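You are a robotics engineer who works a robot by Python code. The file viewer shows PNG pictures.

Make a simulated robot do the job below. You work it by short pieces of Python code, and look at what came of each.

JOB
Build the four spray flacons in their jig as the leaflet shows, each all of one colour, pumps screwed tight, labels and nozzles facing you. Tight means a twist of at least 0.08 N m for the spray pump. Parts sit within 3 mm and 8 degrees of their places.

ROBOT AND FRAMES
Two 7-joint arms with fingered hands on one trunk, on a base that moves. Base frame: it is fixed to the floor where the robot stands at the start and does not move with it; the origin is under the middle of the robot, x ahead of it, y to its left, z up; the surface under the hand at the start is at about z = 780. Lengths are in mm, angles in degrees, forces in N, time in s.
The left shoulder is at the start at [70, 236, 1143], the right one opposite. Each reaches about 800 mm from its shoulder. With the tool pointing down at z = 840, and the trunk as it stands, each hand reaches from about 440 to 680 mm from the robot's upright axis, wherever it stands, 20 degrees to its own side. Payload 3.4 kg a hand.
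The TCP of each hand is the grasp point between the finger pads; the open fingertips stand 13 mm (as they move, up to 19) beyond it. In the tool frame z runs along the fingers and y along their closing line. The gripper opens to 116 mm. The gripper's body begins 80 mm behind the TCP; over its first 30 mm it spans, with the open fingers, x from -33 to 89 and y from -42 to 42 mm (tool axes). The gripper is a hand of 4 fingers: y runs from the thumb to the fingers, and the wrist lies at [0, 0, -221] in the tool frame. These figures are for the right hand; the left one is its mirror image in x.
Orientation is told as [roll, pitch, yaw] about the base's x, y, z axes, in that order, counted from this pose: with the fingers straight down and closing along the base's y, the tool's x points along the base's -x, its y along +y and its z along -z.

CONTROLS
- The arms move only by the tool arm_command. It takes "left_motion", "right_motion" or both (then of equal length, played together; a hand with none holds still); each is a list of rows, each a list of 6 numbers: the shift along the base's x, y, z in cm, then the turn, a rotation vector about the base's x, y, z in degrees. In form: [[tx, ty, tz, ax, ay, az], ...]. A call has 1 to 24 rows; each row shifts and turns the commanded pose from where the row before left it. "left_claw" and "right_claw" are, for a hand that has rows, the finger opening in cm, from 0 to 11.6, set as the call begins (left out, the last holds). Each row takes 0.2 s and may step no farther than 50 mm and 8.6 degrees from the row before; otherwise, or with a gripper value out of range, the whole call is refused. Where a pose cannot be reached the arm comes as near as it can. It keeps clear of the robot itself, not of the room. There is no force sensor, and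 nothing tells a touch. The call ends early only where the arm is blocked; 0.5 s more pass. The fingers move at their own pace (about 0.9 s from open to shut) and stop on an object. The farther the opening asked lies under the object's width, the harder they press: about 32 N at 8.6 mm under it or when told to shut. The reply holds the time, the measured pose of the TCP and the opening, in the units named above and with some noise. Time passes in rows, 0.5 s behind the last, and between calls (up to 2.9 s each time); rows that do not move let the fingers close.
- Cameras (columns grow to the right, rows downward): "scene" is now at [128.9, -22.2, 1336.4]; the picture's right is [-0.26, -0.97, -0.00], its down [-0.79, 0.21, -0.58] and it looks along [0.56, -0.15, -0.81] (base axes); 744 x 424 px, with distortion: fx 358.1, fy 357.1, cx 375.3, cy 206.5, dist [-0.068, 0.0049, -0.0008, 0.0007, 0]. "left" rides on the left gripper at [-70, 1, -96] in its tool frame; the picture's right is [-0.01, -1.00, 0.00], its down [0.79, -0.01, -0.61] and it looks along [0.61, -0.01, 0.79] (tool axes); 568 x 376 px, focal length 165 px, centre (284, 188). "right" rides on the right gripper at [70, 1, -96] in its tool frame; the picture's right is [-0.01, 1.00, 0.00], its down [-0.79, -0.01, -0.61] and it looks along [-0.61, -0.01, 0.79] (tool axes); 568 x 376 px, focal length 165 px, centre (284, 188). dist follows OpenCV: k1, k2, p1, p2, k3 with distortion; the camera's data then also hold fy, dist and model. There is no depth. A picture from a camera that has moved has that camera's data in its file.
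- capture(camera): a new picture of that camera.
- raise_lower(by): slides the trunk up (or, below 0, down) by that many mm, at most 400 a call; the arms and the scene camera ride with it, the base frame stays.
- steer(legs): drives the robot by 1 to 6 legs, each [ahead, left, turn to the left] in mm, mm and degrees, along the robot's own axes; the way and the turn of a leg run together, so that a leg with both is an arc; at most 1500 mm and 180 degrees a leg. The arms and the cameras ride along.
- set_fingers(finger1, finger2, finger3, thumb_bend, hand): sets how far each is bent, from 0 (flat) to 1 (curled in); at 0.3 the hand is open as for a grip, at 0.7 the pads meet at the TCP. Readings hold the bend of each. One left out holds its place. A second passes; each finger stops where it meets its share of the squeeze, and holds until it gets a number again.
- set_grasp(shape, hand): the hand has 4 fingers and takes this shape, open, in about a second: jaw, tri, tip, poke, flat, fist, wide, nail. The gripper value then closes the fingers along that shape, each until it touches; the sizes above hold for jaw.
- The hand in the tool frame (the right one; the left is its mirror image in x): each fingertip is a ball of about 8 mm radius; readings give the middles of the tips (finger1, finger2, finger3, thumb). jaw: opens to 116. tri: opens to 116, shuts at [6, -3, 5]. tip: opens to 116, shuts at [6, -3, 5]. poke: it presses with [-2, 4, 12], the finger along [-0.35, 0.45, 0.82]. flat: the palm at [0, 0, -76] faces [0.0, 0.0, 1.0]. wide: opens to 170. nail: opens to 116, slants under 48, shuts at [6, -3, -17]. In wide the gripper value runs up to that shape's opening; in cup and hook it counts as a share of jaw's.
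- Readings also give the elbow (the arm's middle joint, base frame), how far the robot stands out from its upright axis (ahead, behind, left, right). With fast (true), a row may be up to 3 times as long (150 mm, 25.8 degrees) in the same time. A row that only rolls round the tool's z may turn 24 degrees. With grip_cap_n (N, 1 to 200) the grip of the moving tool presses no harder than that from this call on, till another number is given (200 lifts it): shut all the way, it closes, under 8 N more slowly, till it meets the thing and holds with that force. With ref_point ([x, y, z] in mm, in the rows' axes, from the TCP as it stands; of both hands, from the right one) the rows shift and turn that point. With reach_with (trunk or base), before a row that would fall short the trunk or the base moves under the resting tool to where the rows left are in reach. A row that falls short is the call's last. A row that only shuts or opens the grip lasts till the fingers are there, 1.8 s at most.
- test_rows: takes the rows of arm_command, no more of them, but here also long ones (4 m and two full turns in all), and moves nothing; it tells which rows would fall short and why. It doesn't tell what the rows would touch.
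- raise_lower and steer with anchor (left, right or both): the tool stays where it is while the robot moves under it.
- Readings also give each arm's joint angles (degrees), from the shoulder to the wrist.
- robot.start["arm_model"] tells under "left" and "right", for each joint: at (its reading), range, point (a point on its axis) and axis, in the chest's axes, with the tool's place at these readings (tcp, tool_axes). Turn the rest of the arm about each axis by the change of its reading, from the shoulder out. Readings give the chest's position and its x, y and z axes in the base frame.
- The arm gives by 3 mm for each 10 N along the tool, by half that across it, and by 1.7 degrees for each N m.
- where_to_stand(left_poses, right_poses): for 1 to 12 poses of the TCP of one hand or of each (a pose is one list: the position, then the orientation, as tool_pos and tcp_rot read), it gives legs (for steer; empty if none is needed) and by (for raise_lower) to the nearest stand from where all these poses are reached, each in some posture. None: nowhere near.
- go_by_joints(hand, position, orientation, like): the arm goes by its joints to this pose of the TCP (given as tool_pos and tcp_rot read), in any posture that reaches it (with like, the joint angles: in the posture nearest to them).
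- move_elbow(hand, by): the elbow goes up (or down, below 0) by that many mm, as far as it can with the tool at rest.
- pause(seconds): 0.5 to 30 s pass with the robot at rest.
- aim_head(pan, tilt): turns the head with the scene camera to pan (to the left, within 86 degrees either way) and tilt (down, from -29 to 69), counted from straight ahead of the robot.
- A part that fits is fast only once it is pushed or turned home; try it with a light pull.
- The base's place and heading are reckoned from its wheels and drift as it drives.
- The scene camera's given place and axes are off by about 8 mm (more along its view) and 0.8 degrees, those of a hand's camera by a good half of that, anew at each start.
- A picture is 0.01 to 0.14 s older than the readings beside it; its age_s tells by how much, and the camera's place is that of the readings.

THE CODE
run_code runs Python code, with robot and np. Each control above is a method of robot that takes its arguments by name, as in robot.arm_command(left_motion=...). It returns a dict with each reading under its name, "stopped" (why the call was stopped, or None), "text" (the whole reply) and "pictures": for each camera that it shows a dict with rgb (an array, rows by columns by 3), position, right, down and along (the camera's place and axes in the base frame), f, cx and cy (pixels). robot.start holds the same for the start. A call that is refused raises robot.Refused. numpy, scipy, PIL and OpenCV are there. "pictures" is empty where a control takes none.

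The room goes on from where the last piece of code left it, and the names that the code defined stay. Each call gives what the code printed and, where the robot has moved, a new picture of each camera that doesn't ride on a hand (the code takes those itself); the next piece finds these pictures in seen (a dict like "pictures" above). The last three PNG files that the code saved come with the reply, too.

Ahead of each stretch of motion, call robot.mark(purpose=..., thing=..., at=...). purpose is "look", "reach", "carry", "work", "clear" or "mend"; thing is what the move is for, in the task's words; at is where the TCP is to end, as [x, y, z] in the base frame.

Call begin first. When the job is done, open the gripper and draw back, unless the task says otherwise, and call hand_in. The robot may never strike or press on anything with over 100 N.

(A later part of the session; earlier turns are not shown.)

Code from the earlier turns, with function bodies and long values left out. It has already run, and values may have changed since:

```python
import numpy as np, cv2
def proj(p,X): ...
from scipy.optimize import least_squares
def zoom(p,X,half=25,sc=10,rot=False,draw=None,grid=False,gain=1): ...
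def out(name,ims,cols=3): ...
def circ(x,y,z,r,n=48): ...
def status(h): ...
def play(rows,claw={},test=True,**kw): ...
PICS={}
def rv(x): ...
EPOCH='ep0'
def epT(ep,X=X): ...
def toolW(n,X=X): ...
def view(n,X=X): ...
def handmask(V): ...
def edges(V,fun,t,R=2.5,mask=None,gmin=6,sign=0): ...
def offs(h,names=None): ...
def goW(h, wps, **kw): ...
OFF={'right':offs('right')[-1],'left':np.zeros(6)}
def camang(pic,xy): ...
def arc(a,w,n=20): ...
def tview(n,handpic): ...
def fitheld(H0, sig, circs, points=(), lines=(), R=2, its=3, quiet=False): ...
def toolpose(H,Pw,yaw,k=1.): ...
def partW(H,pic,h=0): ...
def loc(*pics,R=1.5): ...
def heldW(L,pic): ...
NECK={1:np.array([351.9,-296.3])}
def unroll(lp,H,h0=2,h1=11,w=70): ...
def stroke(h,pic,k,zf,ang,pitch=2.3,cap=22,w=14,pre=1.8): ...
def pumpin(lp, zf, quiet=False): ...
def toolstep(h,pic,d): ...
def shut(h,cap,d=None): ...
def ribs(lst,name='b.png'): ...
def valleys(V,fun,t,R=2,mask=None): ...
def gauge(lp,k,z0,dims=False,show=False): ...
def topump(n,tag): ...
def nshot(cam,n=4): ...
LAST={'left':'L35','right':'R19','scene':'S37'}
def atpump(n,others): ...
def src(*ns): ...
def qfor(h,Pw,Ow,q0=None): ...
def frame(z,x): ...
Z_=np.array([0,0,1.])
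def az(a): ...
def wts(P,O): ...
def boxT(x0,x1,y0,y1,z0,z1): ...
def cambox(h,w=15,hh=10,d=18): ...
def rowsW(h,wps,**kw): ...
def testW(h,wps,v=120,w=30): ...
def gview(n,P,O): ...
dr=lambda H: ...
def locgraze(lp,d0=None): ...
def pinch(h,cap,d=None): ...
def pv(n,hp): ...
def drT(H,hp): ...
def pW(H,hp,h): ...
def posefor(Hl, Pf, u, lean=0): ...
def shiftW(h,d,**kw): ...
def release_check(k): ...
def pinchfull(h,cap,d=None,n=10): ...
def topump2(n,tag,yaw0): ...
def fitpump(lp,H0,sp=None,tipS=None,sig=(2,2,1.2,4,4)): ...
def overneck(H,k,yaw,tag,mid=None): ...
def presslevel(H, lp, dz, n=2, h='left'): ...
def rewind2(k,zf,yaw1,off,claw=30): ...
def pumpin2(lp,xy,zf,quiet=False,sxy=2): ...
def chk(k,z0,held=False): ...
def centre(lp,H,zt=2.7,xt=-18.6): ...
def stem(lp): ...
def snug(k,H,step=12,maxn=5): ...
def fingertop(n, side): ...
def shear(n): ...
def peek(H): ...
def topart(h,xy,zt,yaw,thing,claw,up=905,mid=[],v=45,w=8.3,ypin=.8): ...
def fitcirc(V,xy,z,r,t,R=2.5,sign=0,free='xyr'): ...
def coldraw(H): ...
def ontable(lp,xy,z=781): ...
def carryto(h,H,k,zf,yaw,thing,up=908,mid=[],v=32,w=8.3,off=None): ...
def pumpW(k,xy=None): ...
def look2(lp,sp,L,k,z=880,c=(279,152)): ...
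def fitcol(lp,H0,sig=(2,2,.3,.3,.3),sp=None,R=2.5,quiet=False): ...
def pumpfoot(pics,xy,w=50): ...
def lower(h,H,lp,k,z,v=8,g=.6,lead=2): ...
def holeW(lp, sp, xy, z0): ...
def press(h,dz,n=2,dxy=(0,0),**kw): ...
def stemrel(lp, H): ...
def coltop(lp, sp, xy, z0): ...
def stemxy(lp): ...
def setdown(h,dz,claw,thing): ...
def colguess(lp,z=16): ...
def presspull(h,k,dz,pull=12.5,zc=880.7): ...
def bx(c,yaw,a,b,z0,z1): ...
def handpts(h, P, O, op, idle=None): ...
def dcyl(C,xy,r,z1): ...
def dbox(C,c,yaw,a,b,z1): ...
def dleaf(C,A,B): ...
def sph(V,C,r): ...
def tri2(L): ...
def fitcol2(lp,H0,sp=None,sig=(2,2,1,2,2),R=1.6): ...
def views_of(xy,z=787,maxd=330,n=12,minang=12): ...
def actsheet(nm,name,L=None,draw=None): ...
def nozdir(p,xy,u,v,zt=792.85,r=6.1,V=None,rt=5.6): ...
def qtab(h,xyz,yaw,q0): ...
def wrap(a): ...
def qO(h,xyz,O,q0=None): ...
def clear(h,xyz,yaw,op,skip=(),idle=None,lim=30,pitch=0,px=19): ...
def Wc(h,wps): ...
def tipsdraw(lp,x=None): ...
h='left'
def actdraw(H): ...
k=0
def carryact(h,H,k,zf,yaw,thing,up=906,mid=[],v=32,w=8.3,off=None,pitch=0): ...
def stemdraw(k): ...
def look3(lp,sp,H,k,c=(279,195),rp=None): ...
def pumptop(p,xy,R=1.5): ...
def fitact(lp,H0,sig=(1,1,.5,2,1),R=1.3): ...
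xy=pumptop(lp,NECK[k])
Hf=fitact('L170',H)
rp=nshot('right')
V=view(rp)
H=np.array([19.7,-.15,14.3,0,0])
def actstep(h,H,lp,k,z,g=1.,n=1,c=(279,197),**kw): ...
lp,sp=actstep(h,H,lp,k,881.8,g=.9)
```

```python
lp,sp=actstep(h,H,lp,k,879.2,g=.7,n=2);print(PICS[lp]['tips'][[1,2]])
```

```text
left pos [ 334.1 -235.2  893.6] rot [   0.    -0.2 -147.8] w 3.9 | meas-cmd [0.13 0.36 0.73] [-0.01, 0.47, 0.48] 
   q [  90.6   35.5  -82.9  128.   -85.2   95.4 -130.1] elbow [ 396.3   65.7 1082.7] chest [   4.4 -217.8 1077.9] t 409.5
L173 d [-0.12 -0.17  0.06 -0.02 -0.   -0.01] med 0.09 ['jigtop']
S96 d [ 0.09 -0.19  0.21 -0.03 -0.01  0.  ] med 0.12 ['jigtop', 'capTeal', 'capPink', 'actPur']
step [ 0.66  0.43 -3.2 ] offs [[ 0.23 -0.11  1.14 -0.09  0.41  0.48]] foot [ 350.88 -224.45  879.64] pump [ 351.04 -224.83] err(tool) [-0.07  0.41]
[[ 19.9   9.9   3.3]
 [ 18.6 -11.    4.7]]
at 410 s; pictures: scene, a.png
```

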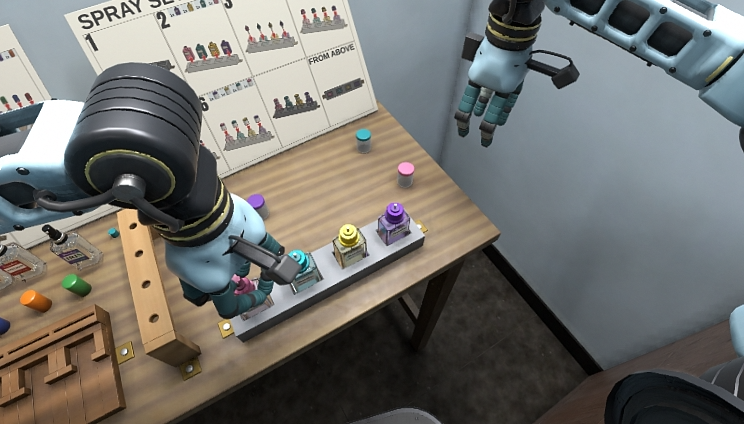

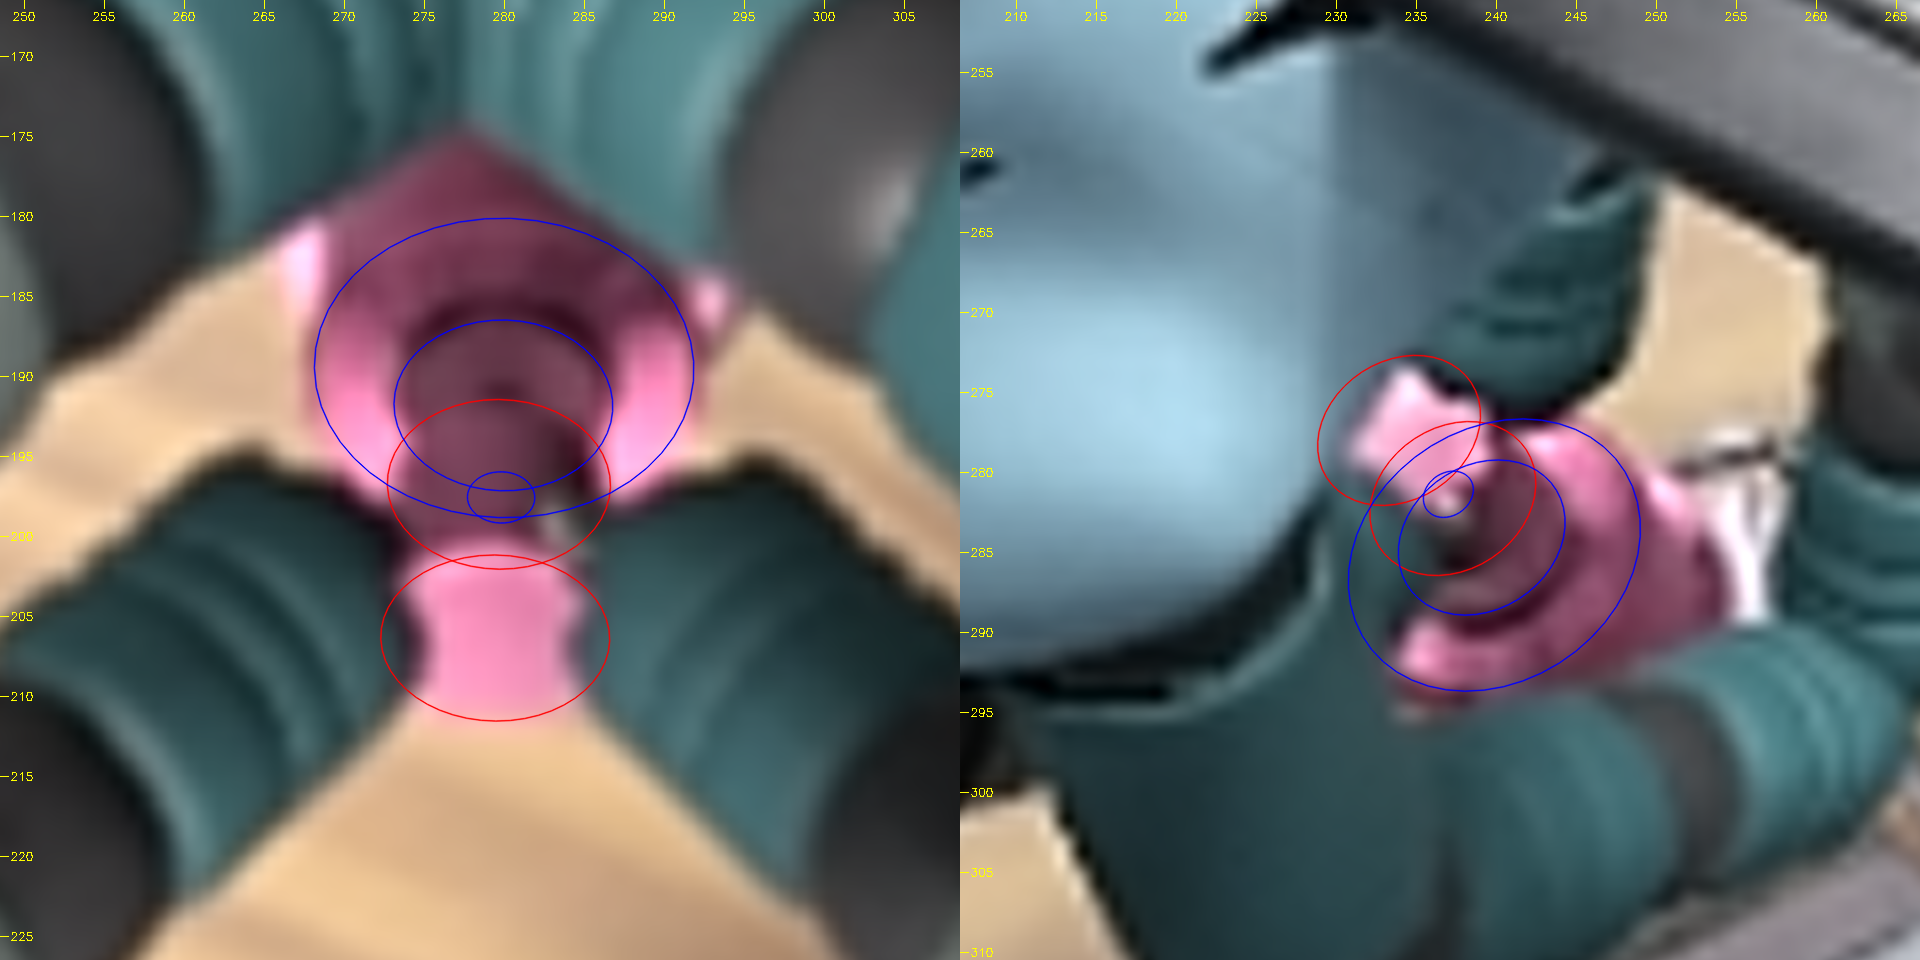

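```python
robot.mark(purpose='work',thing='pink nozzle',at=[334.3,-235.2,888.])
lp,sp=actstep(h,H,lp,k,876,g=0,n=2);print(PICS[lp]['tips'][[1,2]])
```

```text
left pos [ 335.6 -234.8  891.3] rot [   0.1   -0.1 -147.8] w 3.9 | meas-cmd [1.63 0.76 2.07] [-0.04, 0.33, 0.48] 
   q [  90.4   35.5  -83.2  128.   -85.7   95.2 -130.2] elbow [ 394.6   64.2 1083.4] chest [   4.1 -217.9 1078. ] t 410.2
L174 d [-0.16  0.03 -0.25  0.01  0.02 -0.02] med 0.06 ['jigtop']
S97 d [ 0.09 -0.16  0.38 -0.02 -0.    0.04] med 0.17 ['jigtop', 'capTeal', 'capPink', 'actYel', 'actPur']
step [ 0.    0.   -3.64] offs [[ 0.68 -0.4   2.22 -0.05  0.27  0.5 ]] foot [ 351.36 -224.72  877.13] pump [ 349.81 -225.77] err(tool) [-1.87  0.06]
[[ 19.9   9.9   3.3]
 [ 18.6 -11.    4.7]]
at 410 s; pictures: scene, a.png
```

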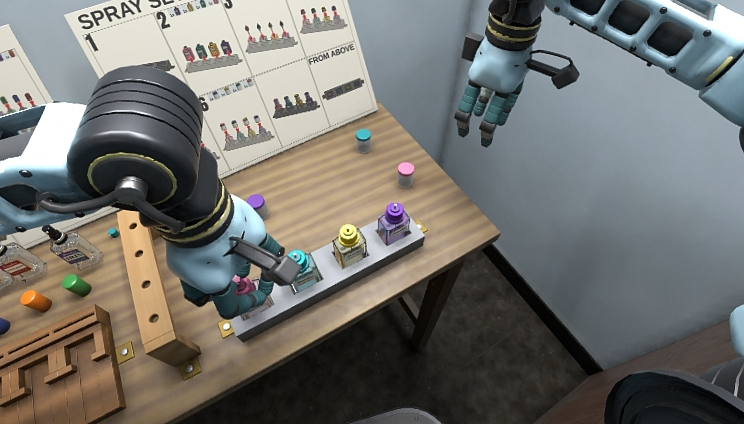

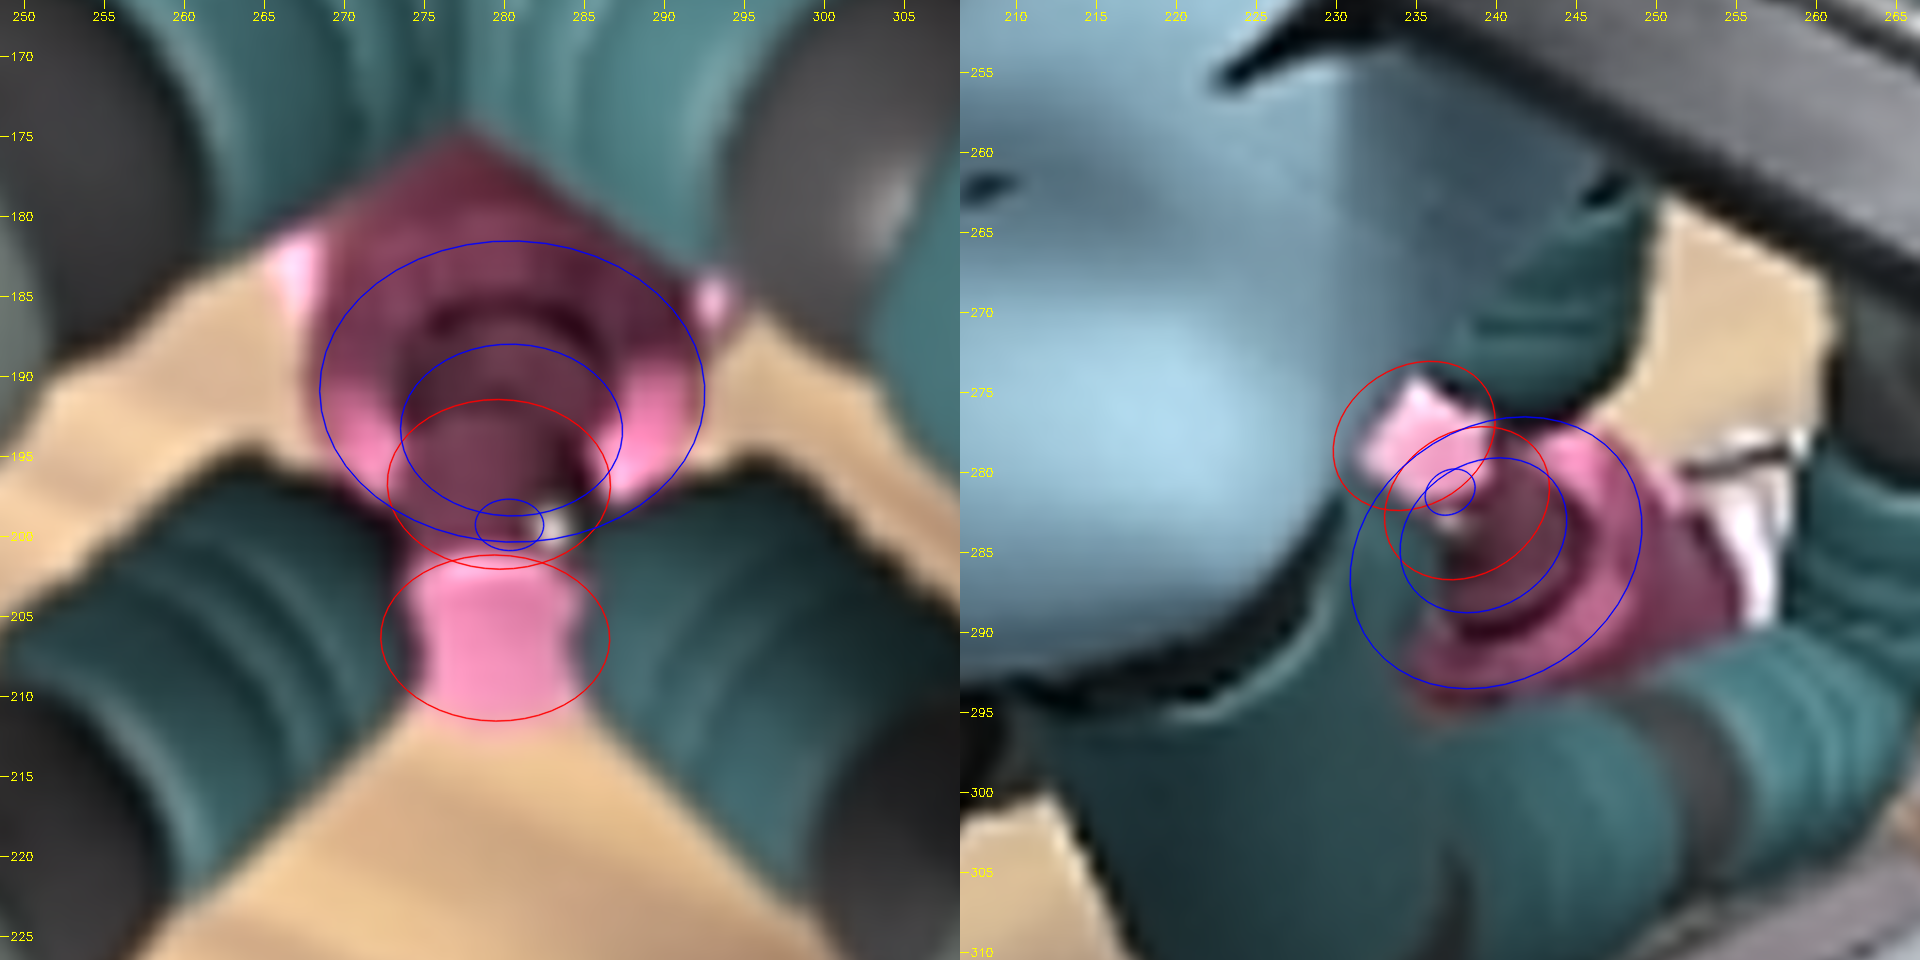

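```python
def enh(V,c,hf,sc,g=.6,draw=None):
    W=dict(V);W['rgb']=255*(np.clip(np.asarray(V['rgb'],float),0,255)/255)**g;return zoom(W,c,hf,sc,draw=draw)
out('a.png',[enh(view(p),(279,196),20,16,.7) for p in('L172','L173','L174')]+[enh(view(p),(240,283),20,16,.7) for p in('S95','S96','S97')],cols=3)
```

```text
at 410 s; pictures: a.png
```

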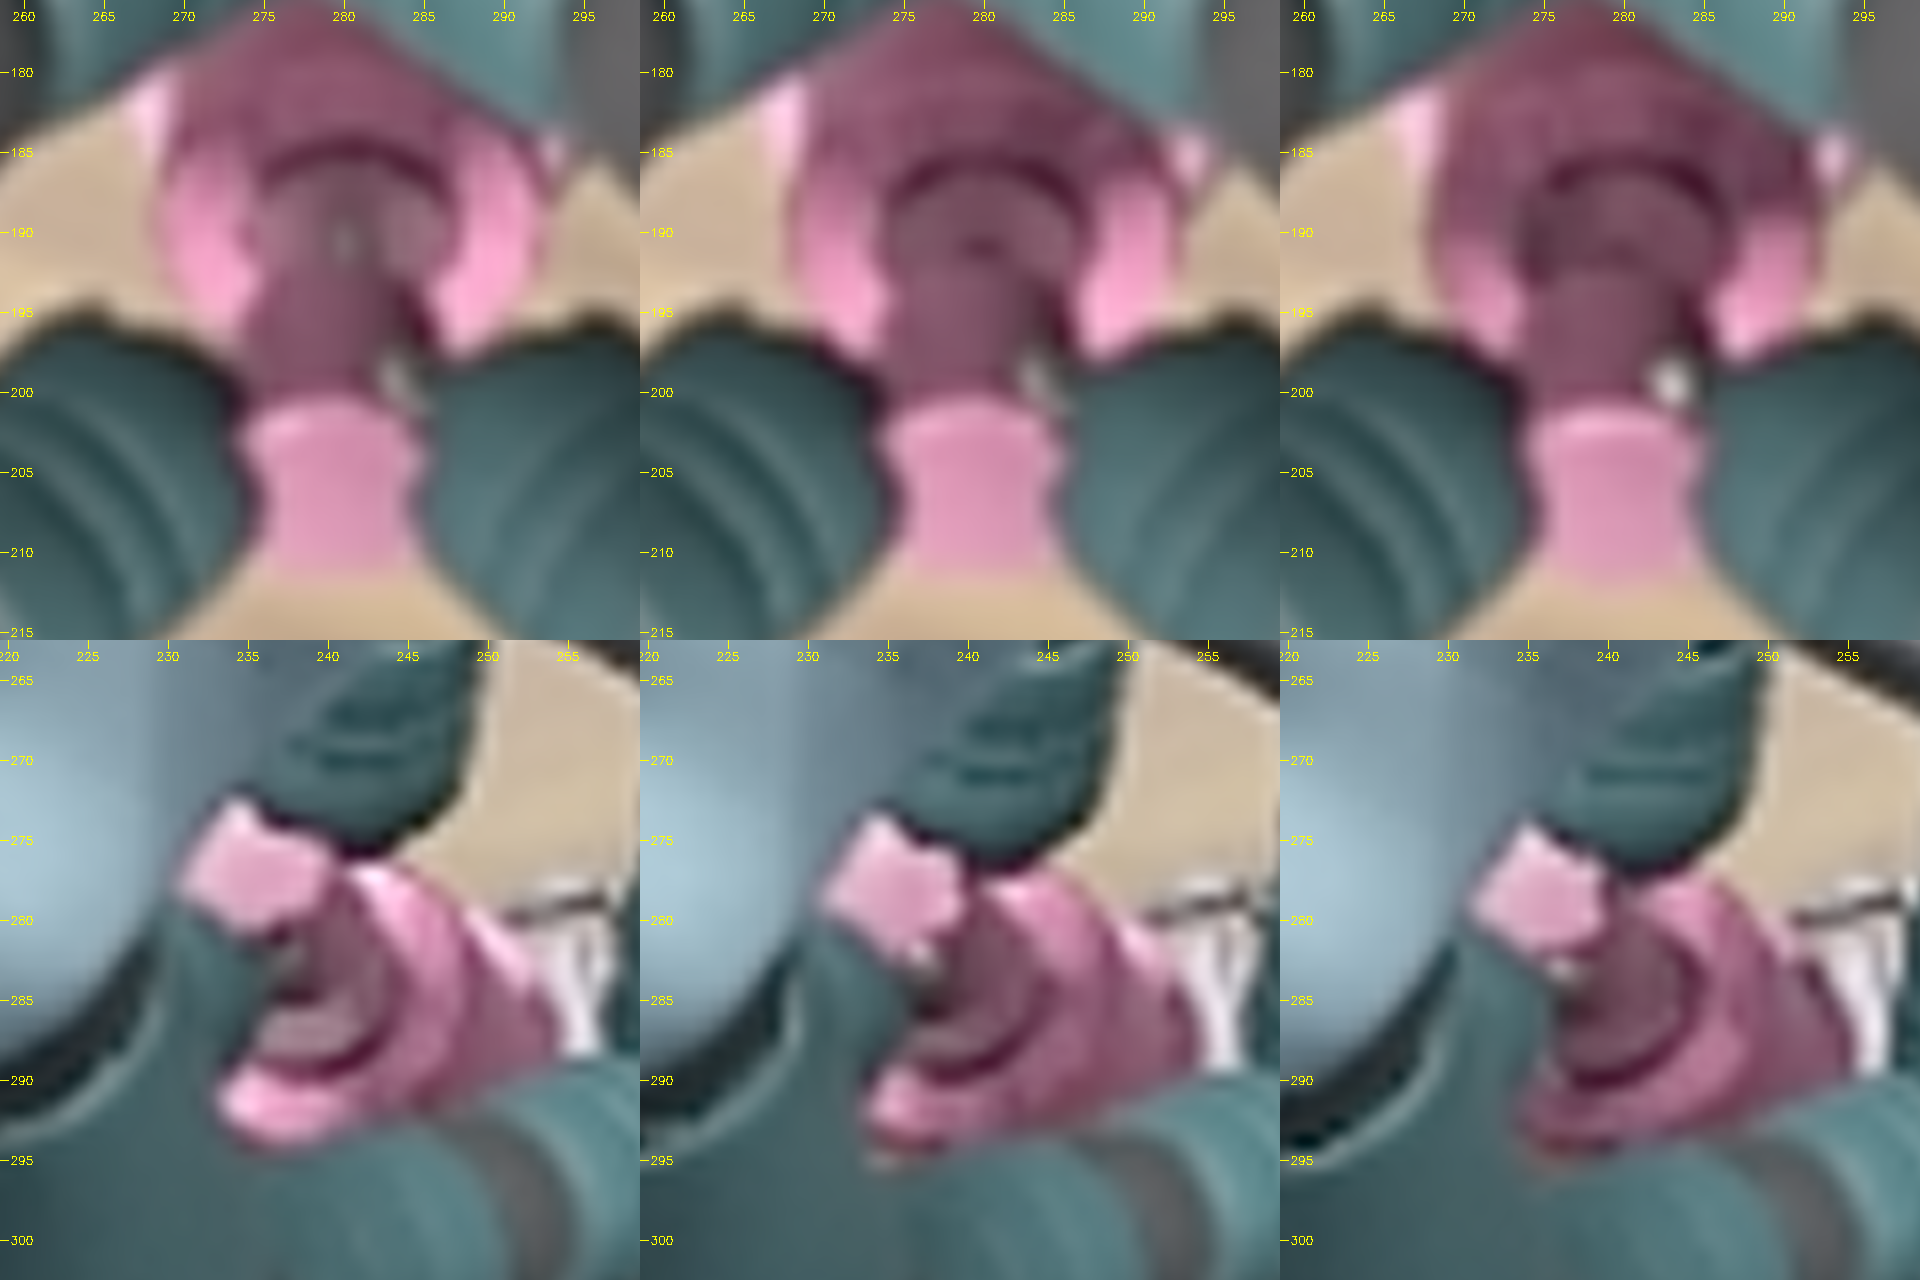

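```python
A=np.array([608.5,-157,781.]);B=np.array([633,-580,781.]);e=(B-A)/np.linalg.norm(B-A);m=np.cross(e,Z_);m*=np.sign(m[0]);u=m*.5+Z_*.866
def leafpt(s,t): return A+np.multiply.outer(s,e)+np.multiply.outer(t,u)
L=[]
for p in PICS:
    V=view(p);Q=leafpt(60.,45.);dv=Q-V['position'];d=dv@V['along']
    if d<10: continue
    uv=proj(V,Q)[0];hh,ww=V['rgb'].shape[:2]
    if 15<uv[0]<ww-15 and 15<uv[1]<hh-15 and not handmask(V)[int(uv[1]),int(uv[0])]: L.append((round(V['f']/d,2),p))
L.sort(reverse=True);print(L[:25])
def rect(p,s0,s1,t0,t1,sc=8):
    S,T=np.meshgrid(np.arange(s0,s1,1/sc),np.arange(t1,t0,-1/sc));V=view(p);uv=proj(V,leafpt(S.ravel(),T.ravel())).astype(np.float32)
    return np.clip(cv2.remap(np.asarray(V['rgb'],np.float32),uv[:,0].reshape(S.shape),uv[:,1].reshape(S.shape),cv2.INTER_CUBIC),0,255).astype(np.uint8)
out('a.png',[rect(p,0,230,10,110) for p in('S18','S71')],cols=1)
```

```text
[(np.float64(1.08), 'L43'), (np.float64(1.07), 'L44'), (np.float64(1.05), 'L45'), (np.float64(1.04), 'L42'), (np.float64(0.91), 'R7'), (np.float64(0.91), 'R6'), (np.float64(0.9), 'R5'), (np.float64(0.87), 'L94'), (np.float64(0.85), 'R13'), (np.float64(0.79), 'R4'), (np.float64(0.78), 'R12'), (np.float64(0.77), 'L114'), (np.float64(0.77), 'L113'), (np.float64(0.75), 'L129'), (np.float64(0.75), 'L128'), (np.float64(0.74), 'L97'), (np.float64(0.74), 'L96'), (np.float64(0.74), 'L95'), (np.float64(0.74), 'L118'), (np.float64(0.71), 'R11'), (np.float64(0.67), 'L57'), (np.float64(0.67), 'L56'), (np.float64(0.66), 'L54'), (np.float64(0.66), 'L53'), (np.float64(0.66), 'L50')]
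at 410 s; pictures: a.png
```

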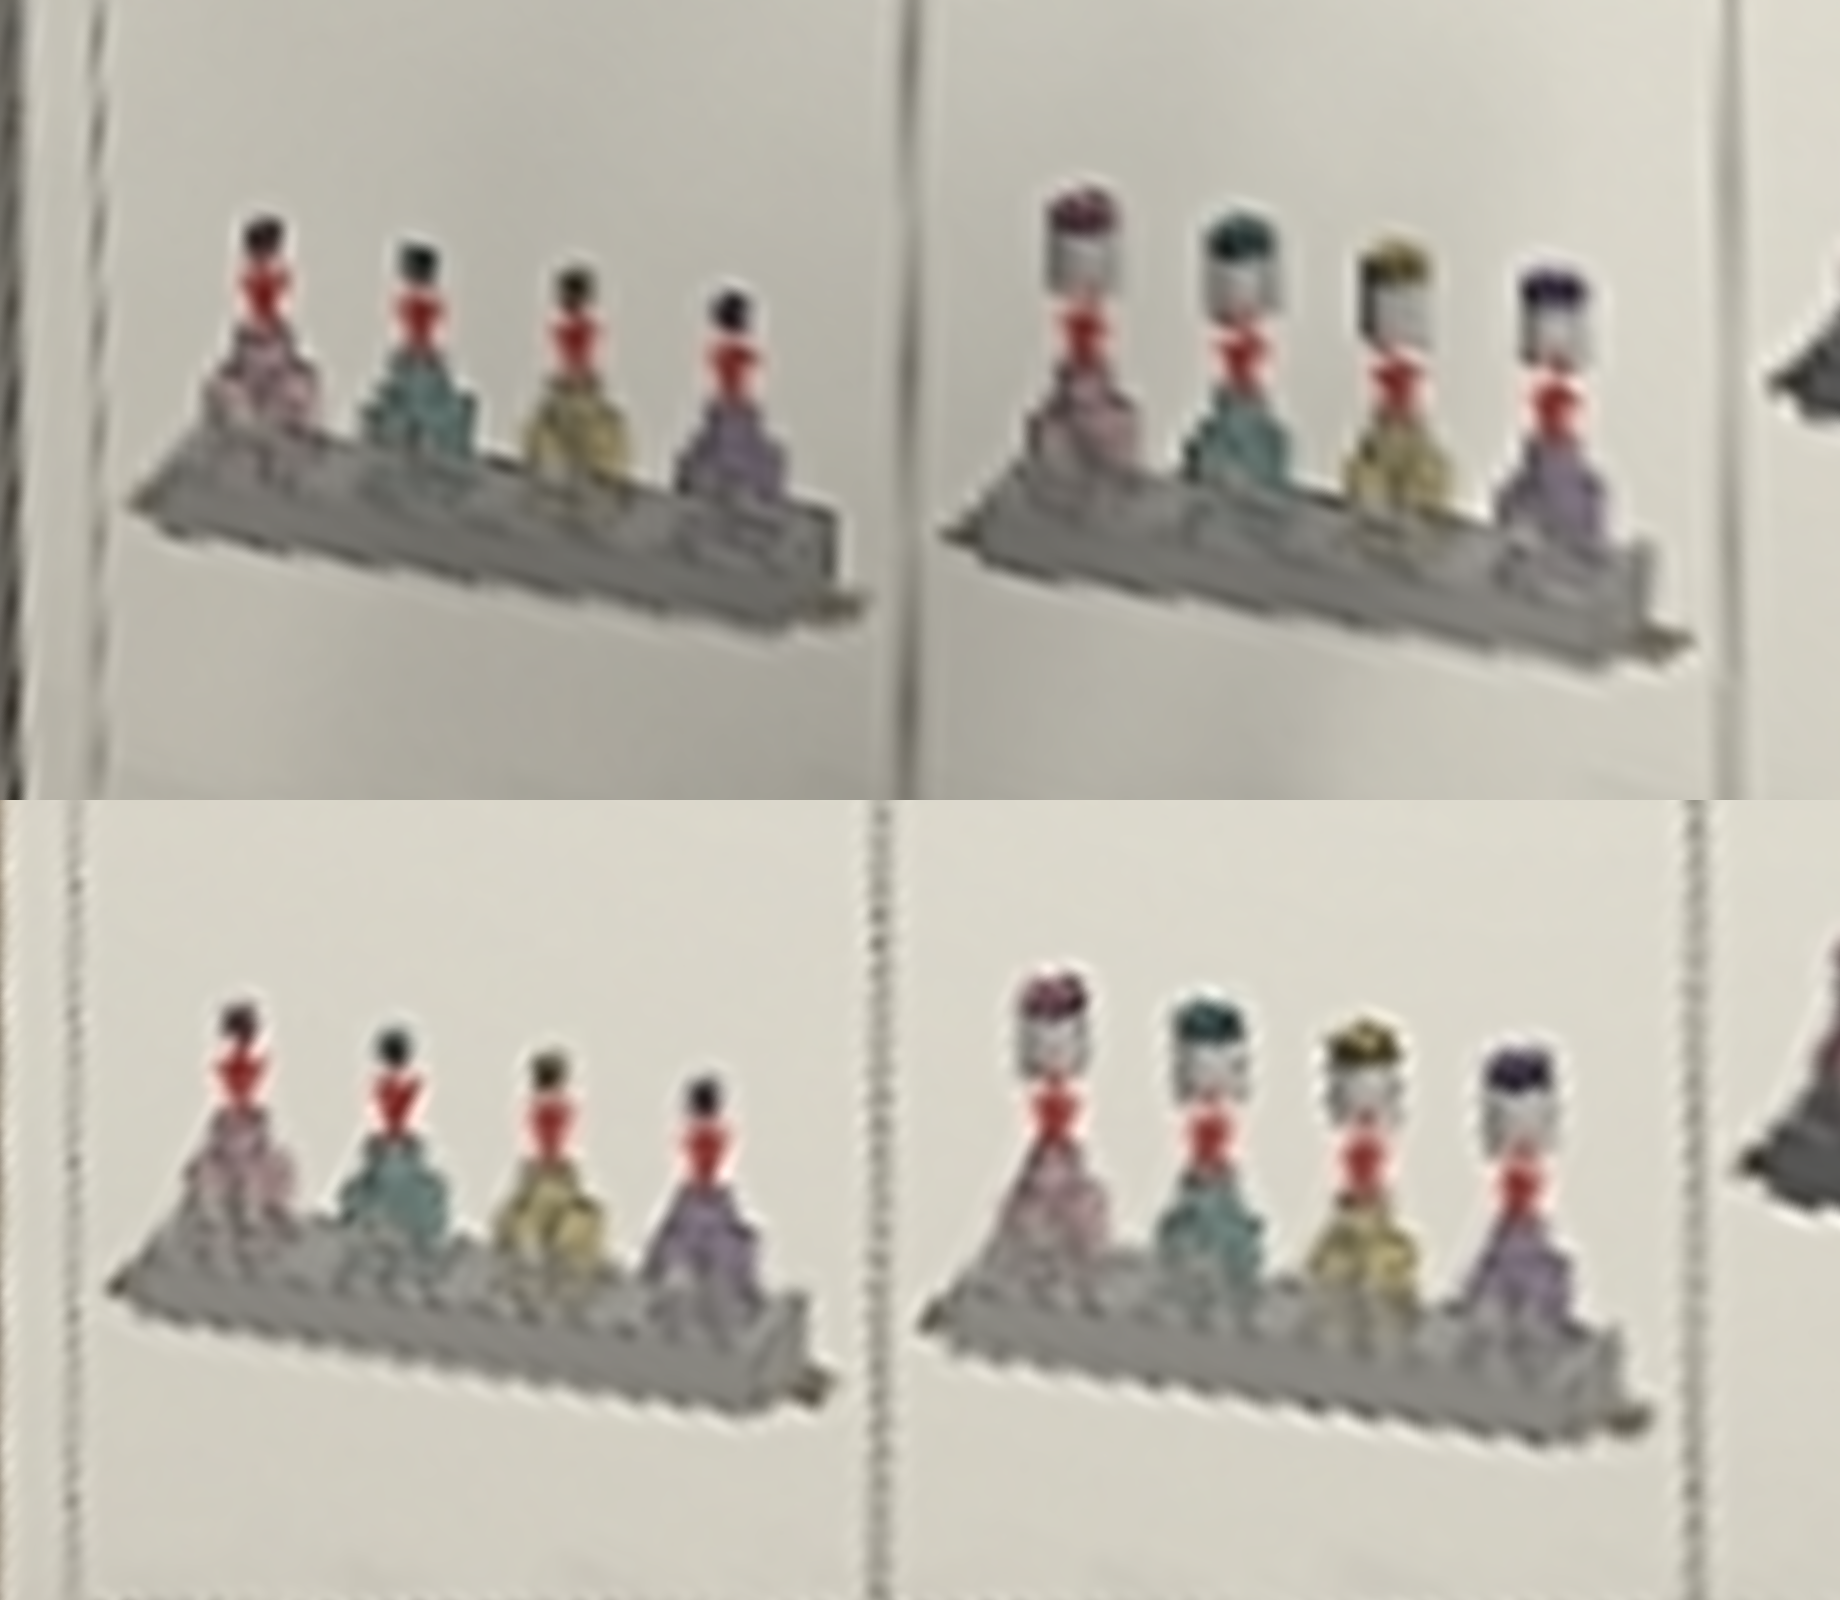

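```python
d=toolstep(h,lp,[1.1,0,0]);d[2]=-2.5
play({h:[list(np.r_[d/20,0,0,0])]*2},{});status(h)
lp=nshot(h);sp=nshot('scene');loc(lp,sp);xy=pumptop(lp,NECK[k]);print(offs(h,[lp]),toolW(lp)[0],xy,ontable(lp,xy,873),PICS[lp]['tips'][[1,2]])
out('a.png',[enh(view(p),(279,196),20,16,.7) for p in('L173','L174',lp)]+[enh(view(p),(240,283),20,16,.7) for p in('S96','S97',sp)],cols=3)
```

```text
left pos [ 335.  -234.7  888.5] rot [   0.2    0.2 -147.9] w 4.2 | meas-cmd [0.1  0.27 1.77] [0.04, 0.02, 0.38] 
   q [  90.2   35.6  -83.4  128.   -86.1   95.1 -130.3] elbow [ 395.3   62.4 1078.9] chest [   4.8 -217.7 1077.4] t 410.9
Traceback (most recent call last):
  File "code15", line 34, in <lambda>
    tt,uv,n=edges(V,lambda t:FE[f][1](X,t),t,R,handmask(V) if usemask else None,sign=sign)
                             ~~~~~~~~^^^^^
  File "code14", line 50, in <lambda>
    FE['jigtop']=(['jig'],lambda X,t:polyt(rect(*X['jig'][:3],X['jig'][4],X['jig'][5],X['jig'][3]),t))
                                           ~~~~^^^^^^^^^^^^^^^^^^^^^^^^^^^^^^^^^^^^^^^^^^^^^^^^^^^
  File "code254", line 11, in rect
    S,T=np.meshgrid(np.arange(s0,s1,1/sc),np.arange(t1,t0,-1/sc));V=view(p);uv=proj(V,leafpt(S.ravel(),T.ravel())).astype(np.float32)
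                                                                    ~~~~^^^
  File "code14", line 28, in view
    p=PICS[n];q={k:p[k] for k in('rgb','f','cx','cy','fy','dist','tips') if k in p}
      ~~~~^^^
KeyError: np.float64(352.03121353938525)
at 411 s; pictures: scene
```

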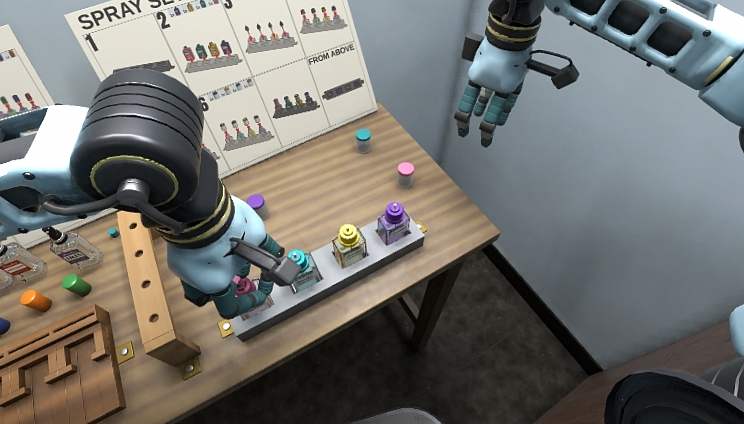

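```python
leafrect=rect
def rect(x,y,z,d,w,yaw):
    c,s=np.cos(np.radians(yaw)),np.sin(np.radians(yaw))
    P=np.array([[-1,-1],[-1,1],[1,1],[1,-1],[-1,-1]])*[d/2,w/2]
    return np.stack([x+c*P[:,0]-s*P[:,1],y+s*P[:,0]+c*P[:,1],np.full(5,z)],1)
lp=LAST['left'];sp=LAST['scene'];loc(lp,sp);xy=pumptop(lp,NECK[k]);print(offs(h,[lp]),toolW(lp)[0],xy,ontable(lp,xy,873),PICS[lp]['tips'][[1,2]])
out('a.png',[enh(view(p),(279,196),20,16,.7) for p in('L173','L174',lp)]+[enh(view(p),(240,283),20,16,.7) for p in('S96','S97',sp)],cols=3)
```

```text
L175 d [ 0.66 -0.03  0.17 -0.02 -0.03  0.04] med 0.08 ['jigtop']
S98 d [ 0.15 -0.2   0.08 -0.03 -0.02  0.  ] med 0.13 ['jigtop', 'capTeal', 'capPink', 'actYel', 'actPur']
[[ 0.73 -0.3   2.04 -0.02  0.04  0.47]] [ 335.71 -234.57  888.76] [ 349.78 -225.4 ] [16.75 -0.39 15.81  0.15  0.24] [[ 19.9   9.9   3.3]
 [ 18.6 -11.    4.7]]
at 411 s; pictures: a.png
```

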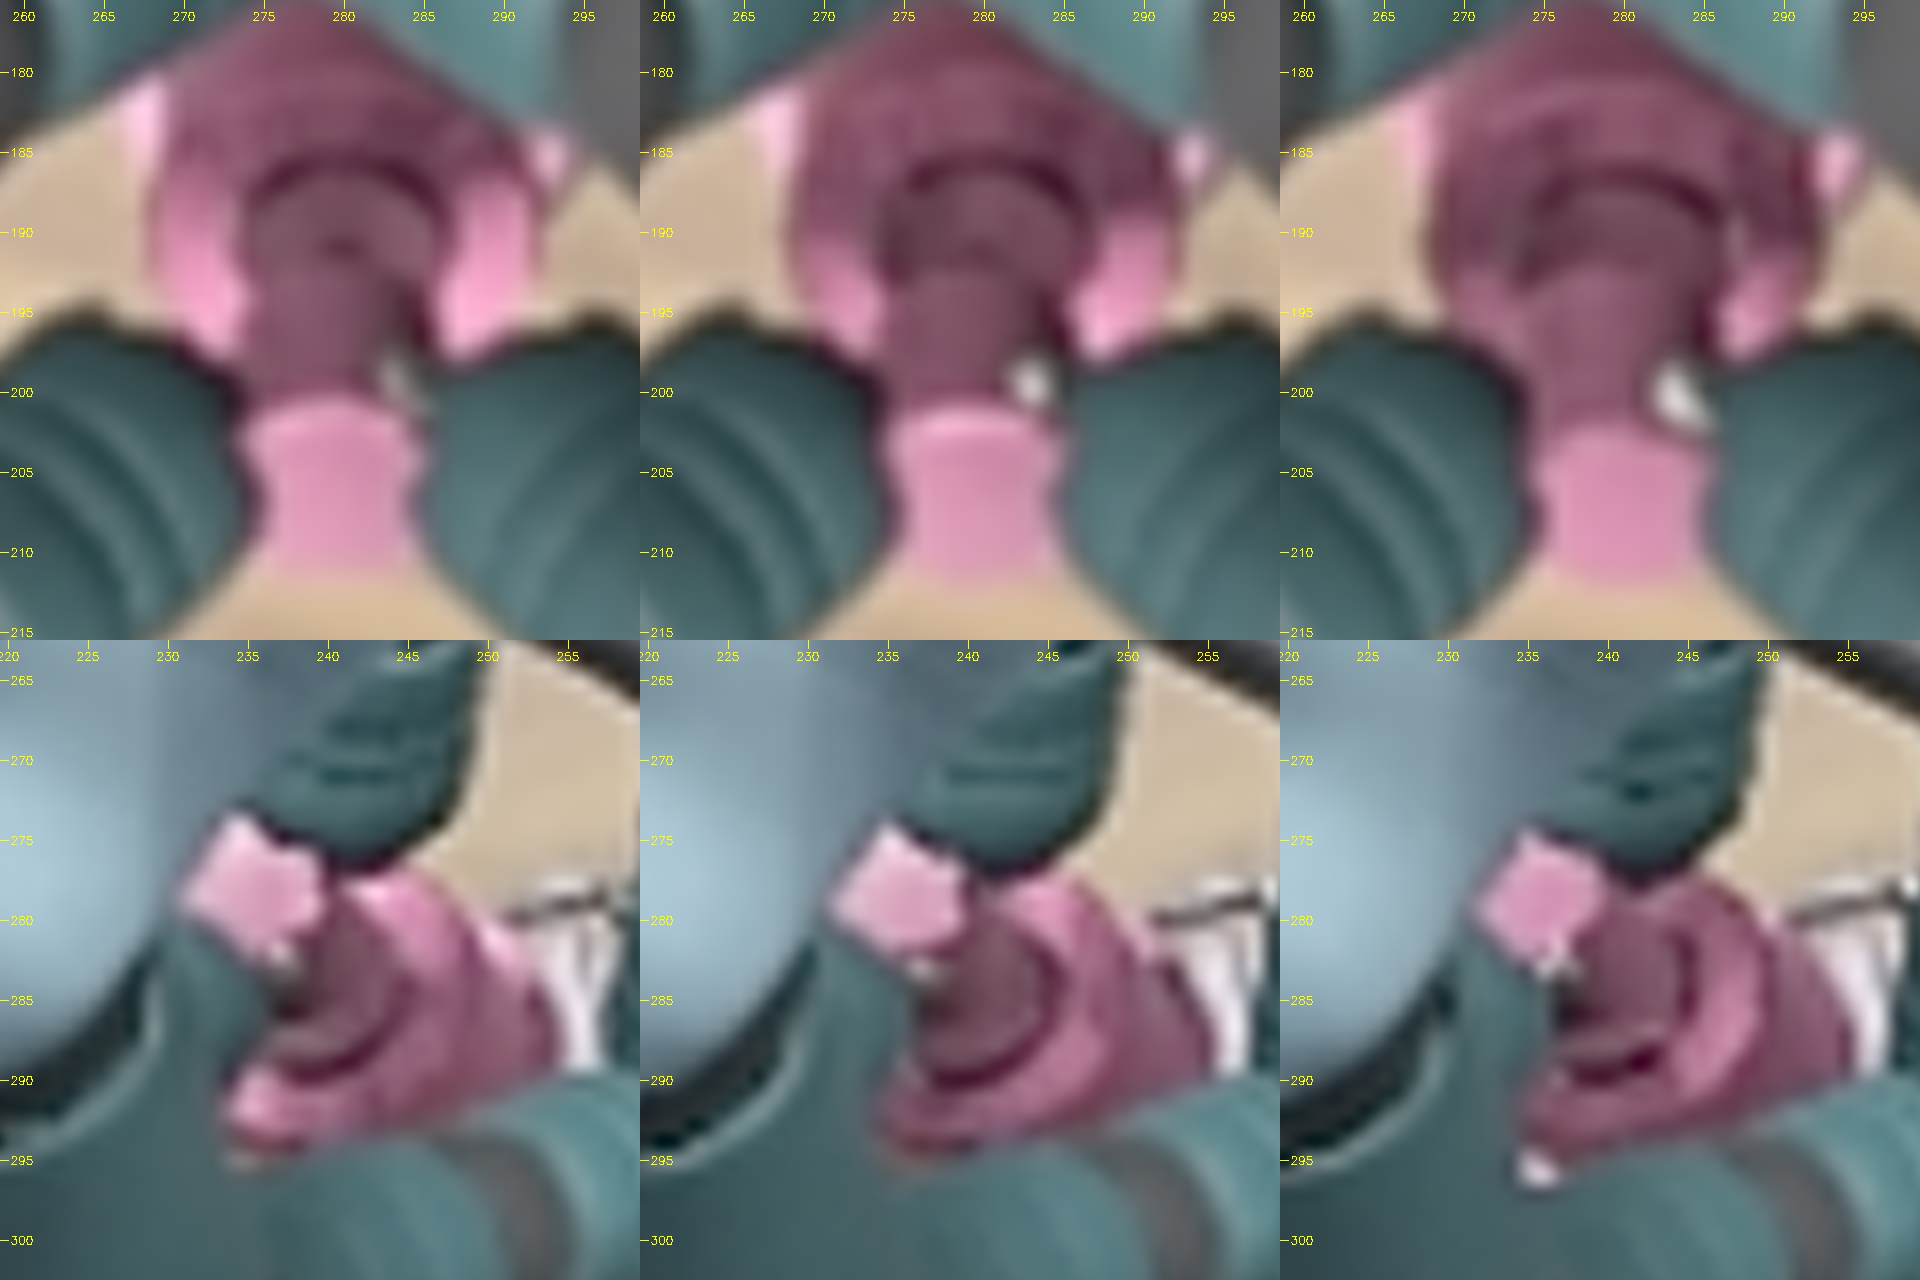

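```python
d=toolstep(h,lp,[-1.6,0,0]);d[2]=-1.
play({h:[list(np.r_[d/10,0,0,0]),[0,0,-.1,0,0,0.]]},{});status(h)
lp=nshot(h);sp=nshot('scene');loc(lp,sp);xy=pumptop(lp,NECK[k]);print(offs(h,[lp]),toolW(lp)[0],xy,ontable(lp,xy,873),PICS[lp]['tips'][[1,2]])
out('a.png',[enh(view(p),(279,196),20,16,.7) for p in('L174','L175',lp)]+[enh(view(p),(240,283),20,16,.7) for p in('S97','S98',sp)],cols=3)
```

```text
left pos [ 335.1 -236.5  888.5] rot [   0.2    0.2 -147.9] w 4.2 | meas-cmd [ 1.55 -0.68  3.77] [0.04, 0.02, 0.38] 
   q [  90.1   35.4  -83.6  128.   -86.4   95.  -130.1] elbow [ 392.6   63.9 1080.5] chest [   4.7 -217.6 1077.4] t 411.8
L176 d [-0.31  0.17  0.01  0.01  0.01  0.01] med 0.09 ['jigtop']
S99 d [-0.03 -0.24  0.41 -0.01 -0.02  0.01] med 0.15 ['jigtop', 'capTeal', 'capPink', 'actPur']
[[ 1.29 -0.72  3.45  0.02  0.02  0.44]] [ 334.91 -235.83  888.18] [ 351.07 -223.49] [20.2  -1.99 15.24  0.2   0.22] [[ 19.9   9.9   3.3]
 [ 18.6 -11.    4.7]]
at 412 s; pictures: scene, a.png
```

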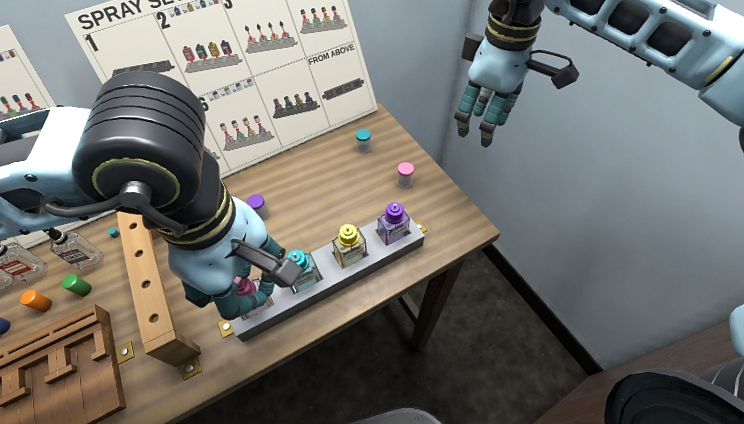

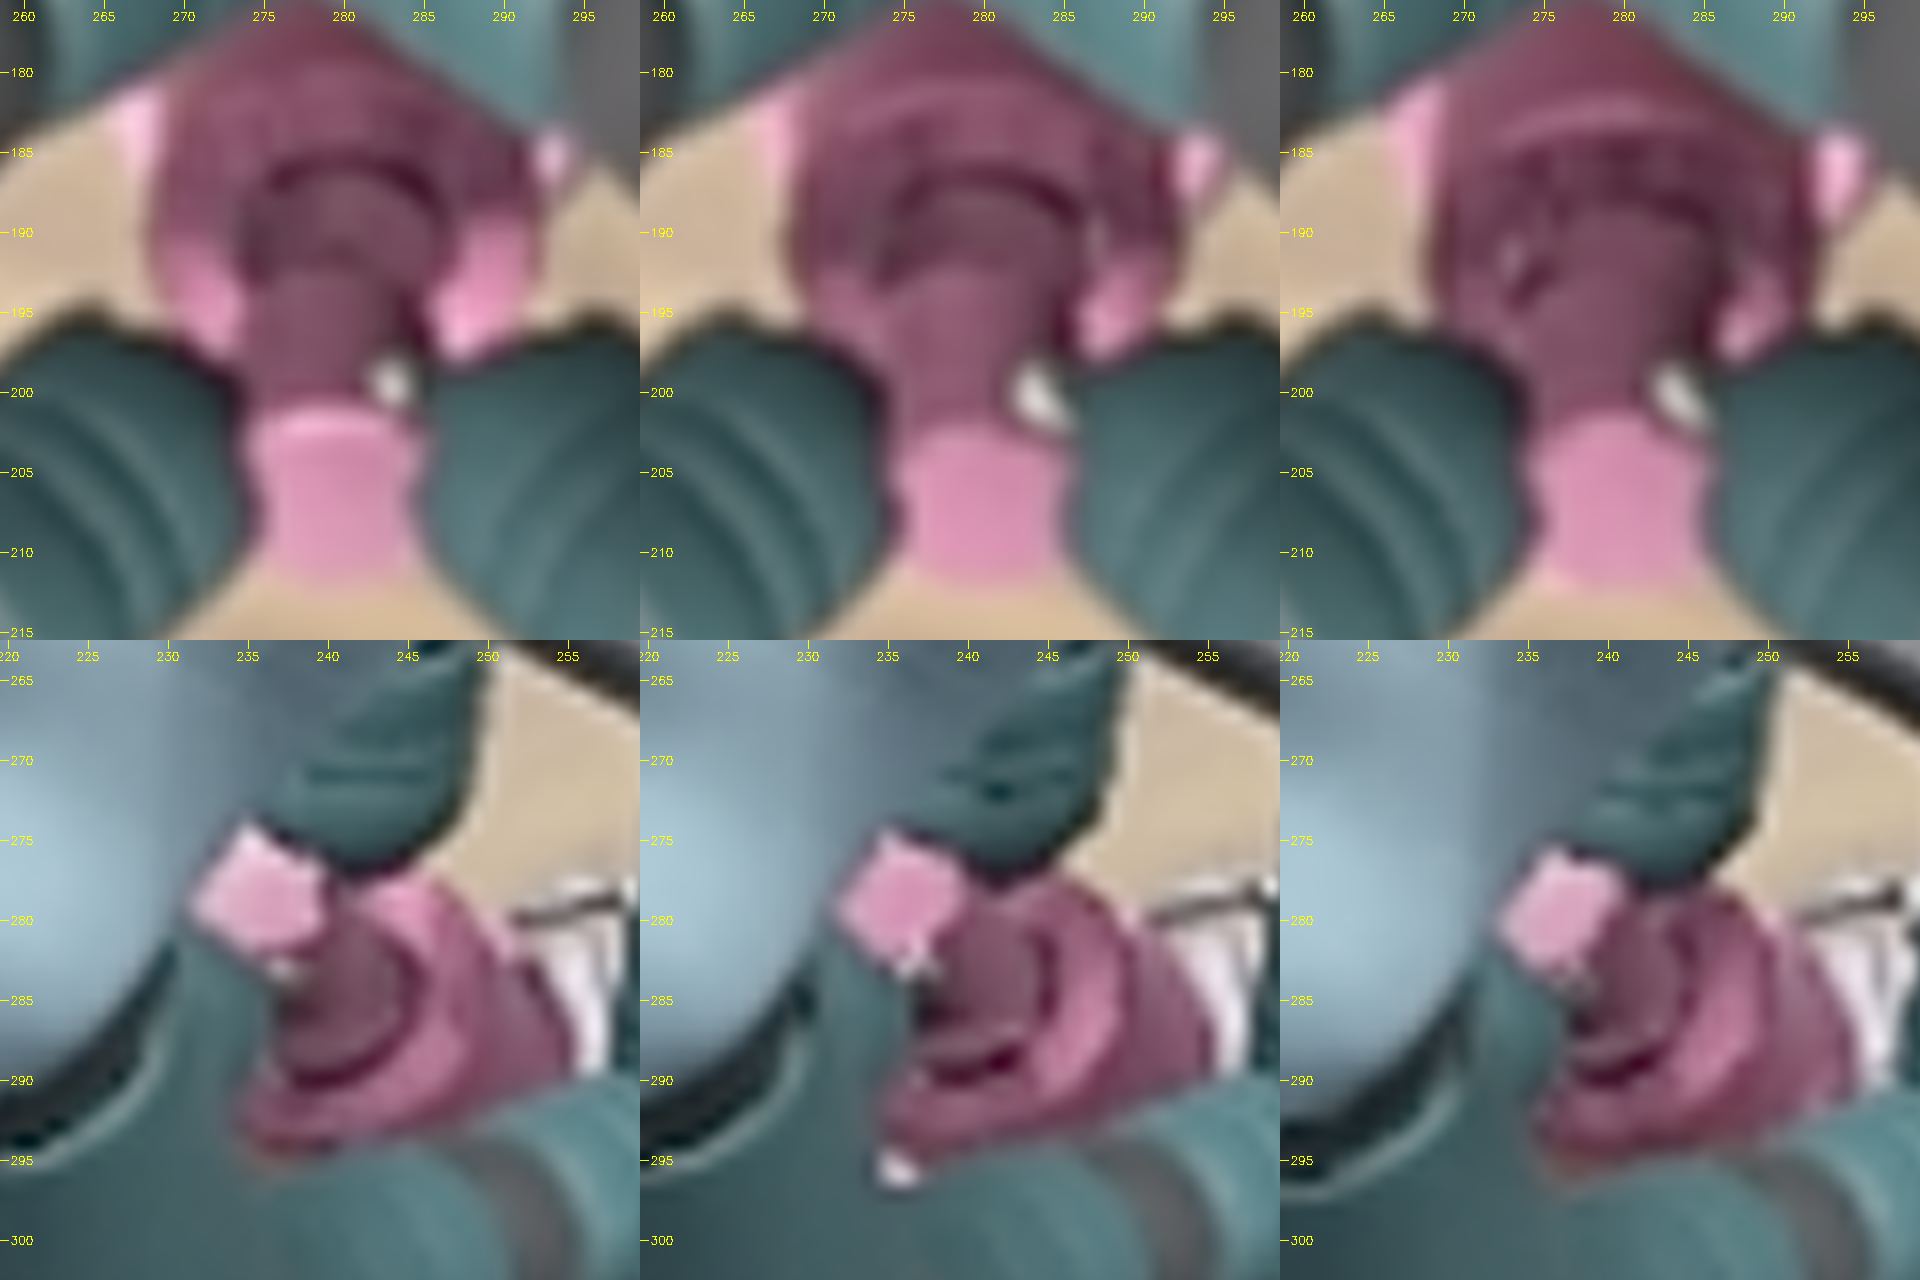

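```python
play({h:[[0.]*6]*2+[[0,0,-.09,0,0,0.]]*3},{},grip_cap_n=28);status(h)
lp=nshot(h);sp=nshot('scene');loc(lp,sp);print(offs(h,[lp]),toolW(lp)[0],PICS[lp]['tips'][[1,2]])
out('a.png',[enh(view(p),(279,196),20,16,.7) for p in('L175','L176',lp)]+[enh(view(p),(240,283),20,16,.7) for p in('S98','S99',sp)],cols=3)
```

```text
left pos [ 335.  -235.8  885.8] rot [   0.2    0.2 -147.9] w 4.6 | meas-cmd [1.45 0.02 3.77] [0.04, 0.02, 0.38] 
   q [  89.8   35.4  -83.9  128.1  -86.8   94.8 -130. ] elbow [ 398.4   62.1 1076.8] chest [   5.1 -217.6 1077.3] t 412.9
L177 d [-0.24 -0.   -0.37  0.02  0.03  0.  ] med 0.10 ['jigtop']
S100 d [ 0.33 -0.23 -0.18 -0.06 -0.    0.01] med 0.18 ['jigtop', 'capTeal', 'capPink', 'actPur']
[[ 0.85 -0.02  3.06  0.06  0.06  0.41]] [ 334.48 -235.13  885.09] [[ 20.3  10.2   2.9]
 [ 19.3 -10.9   2.5]]
at 413 s; pictures: scene, a.png
```

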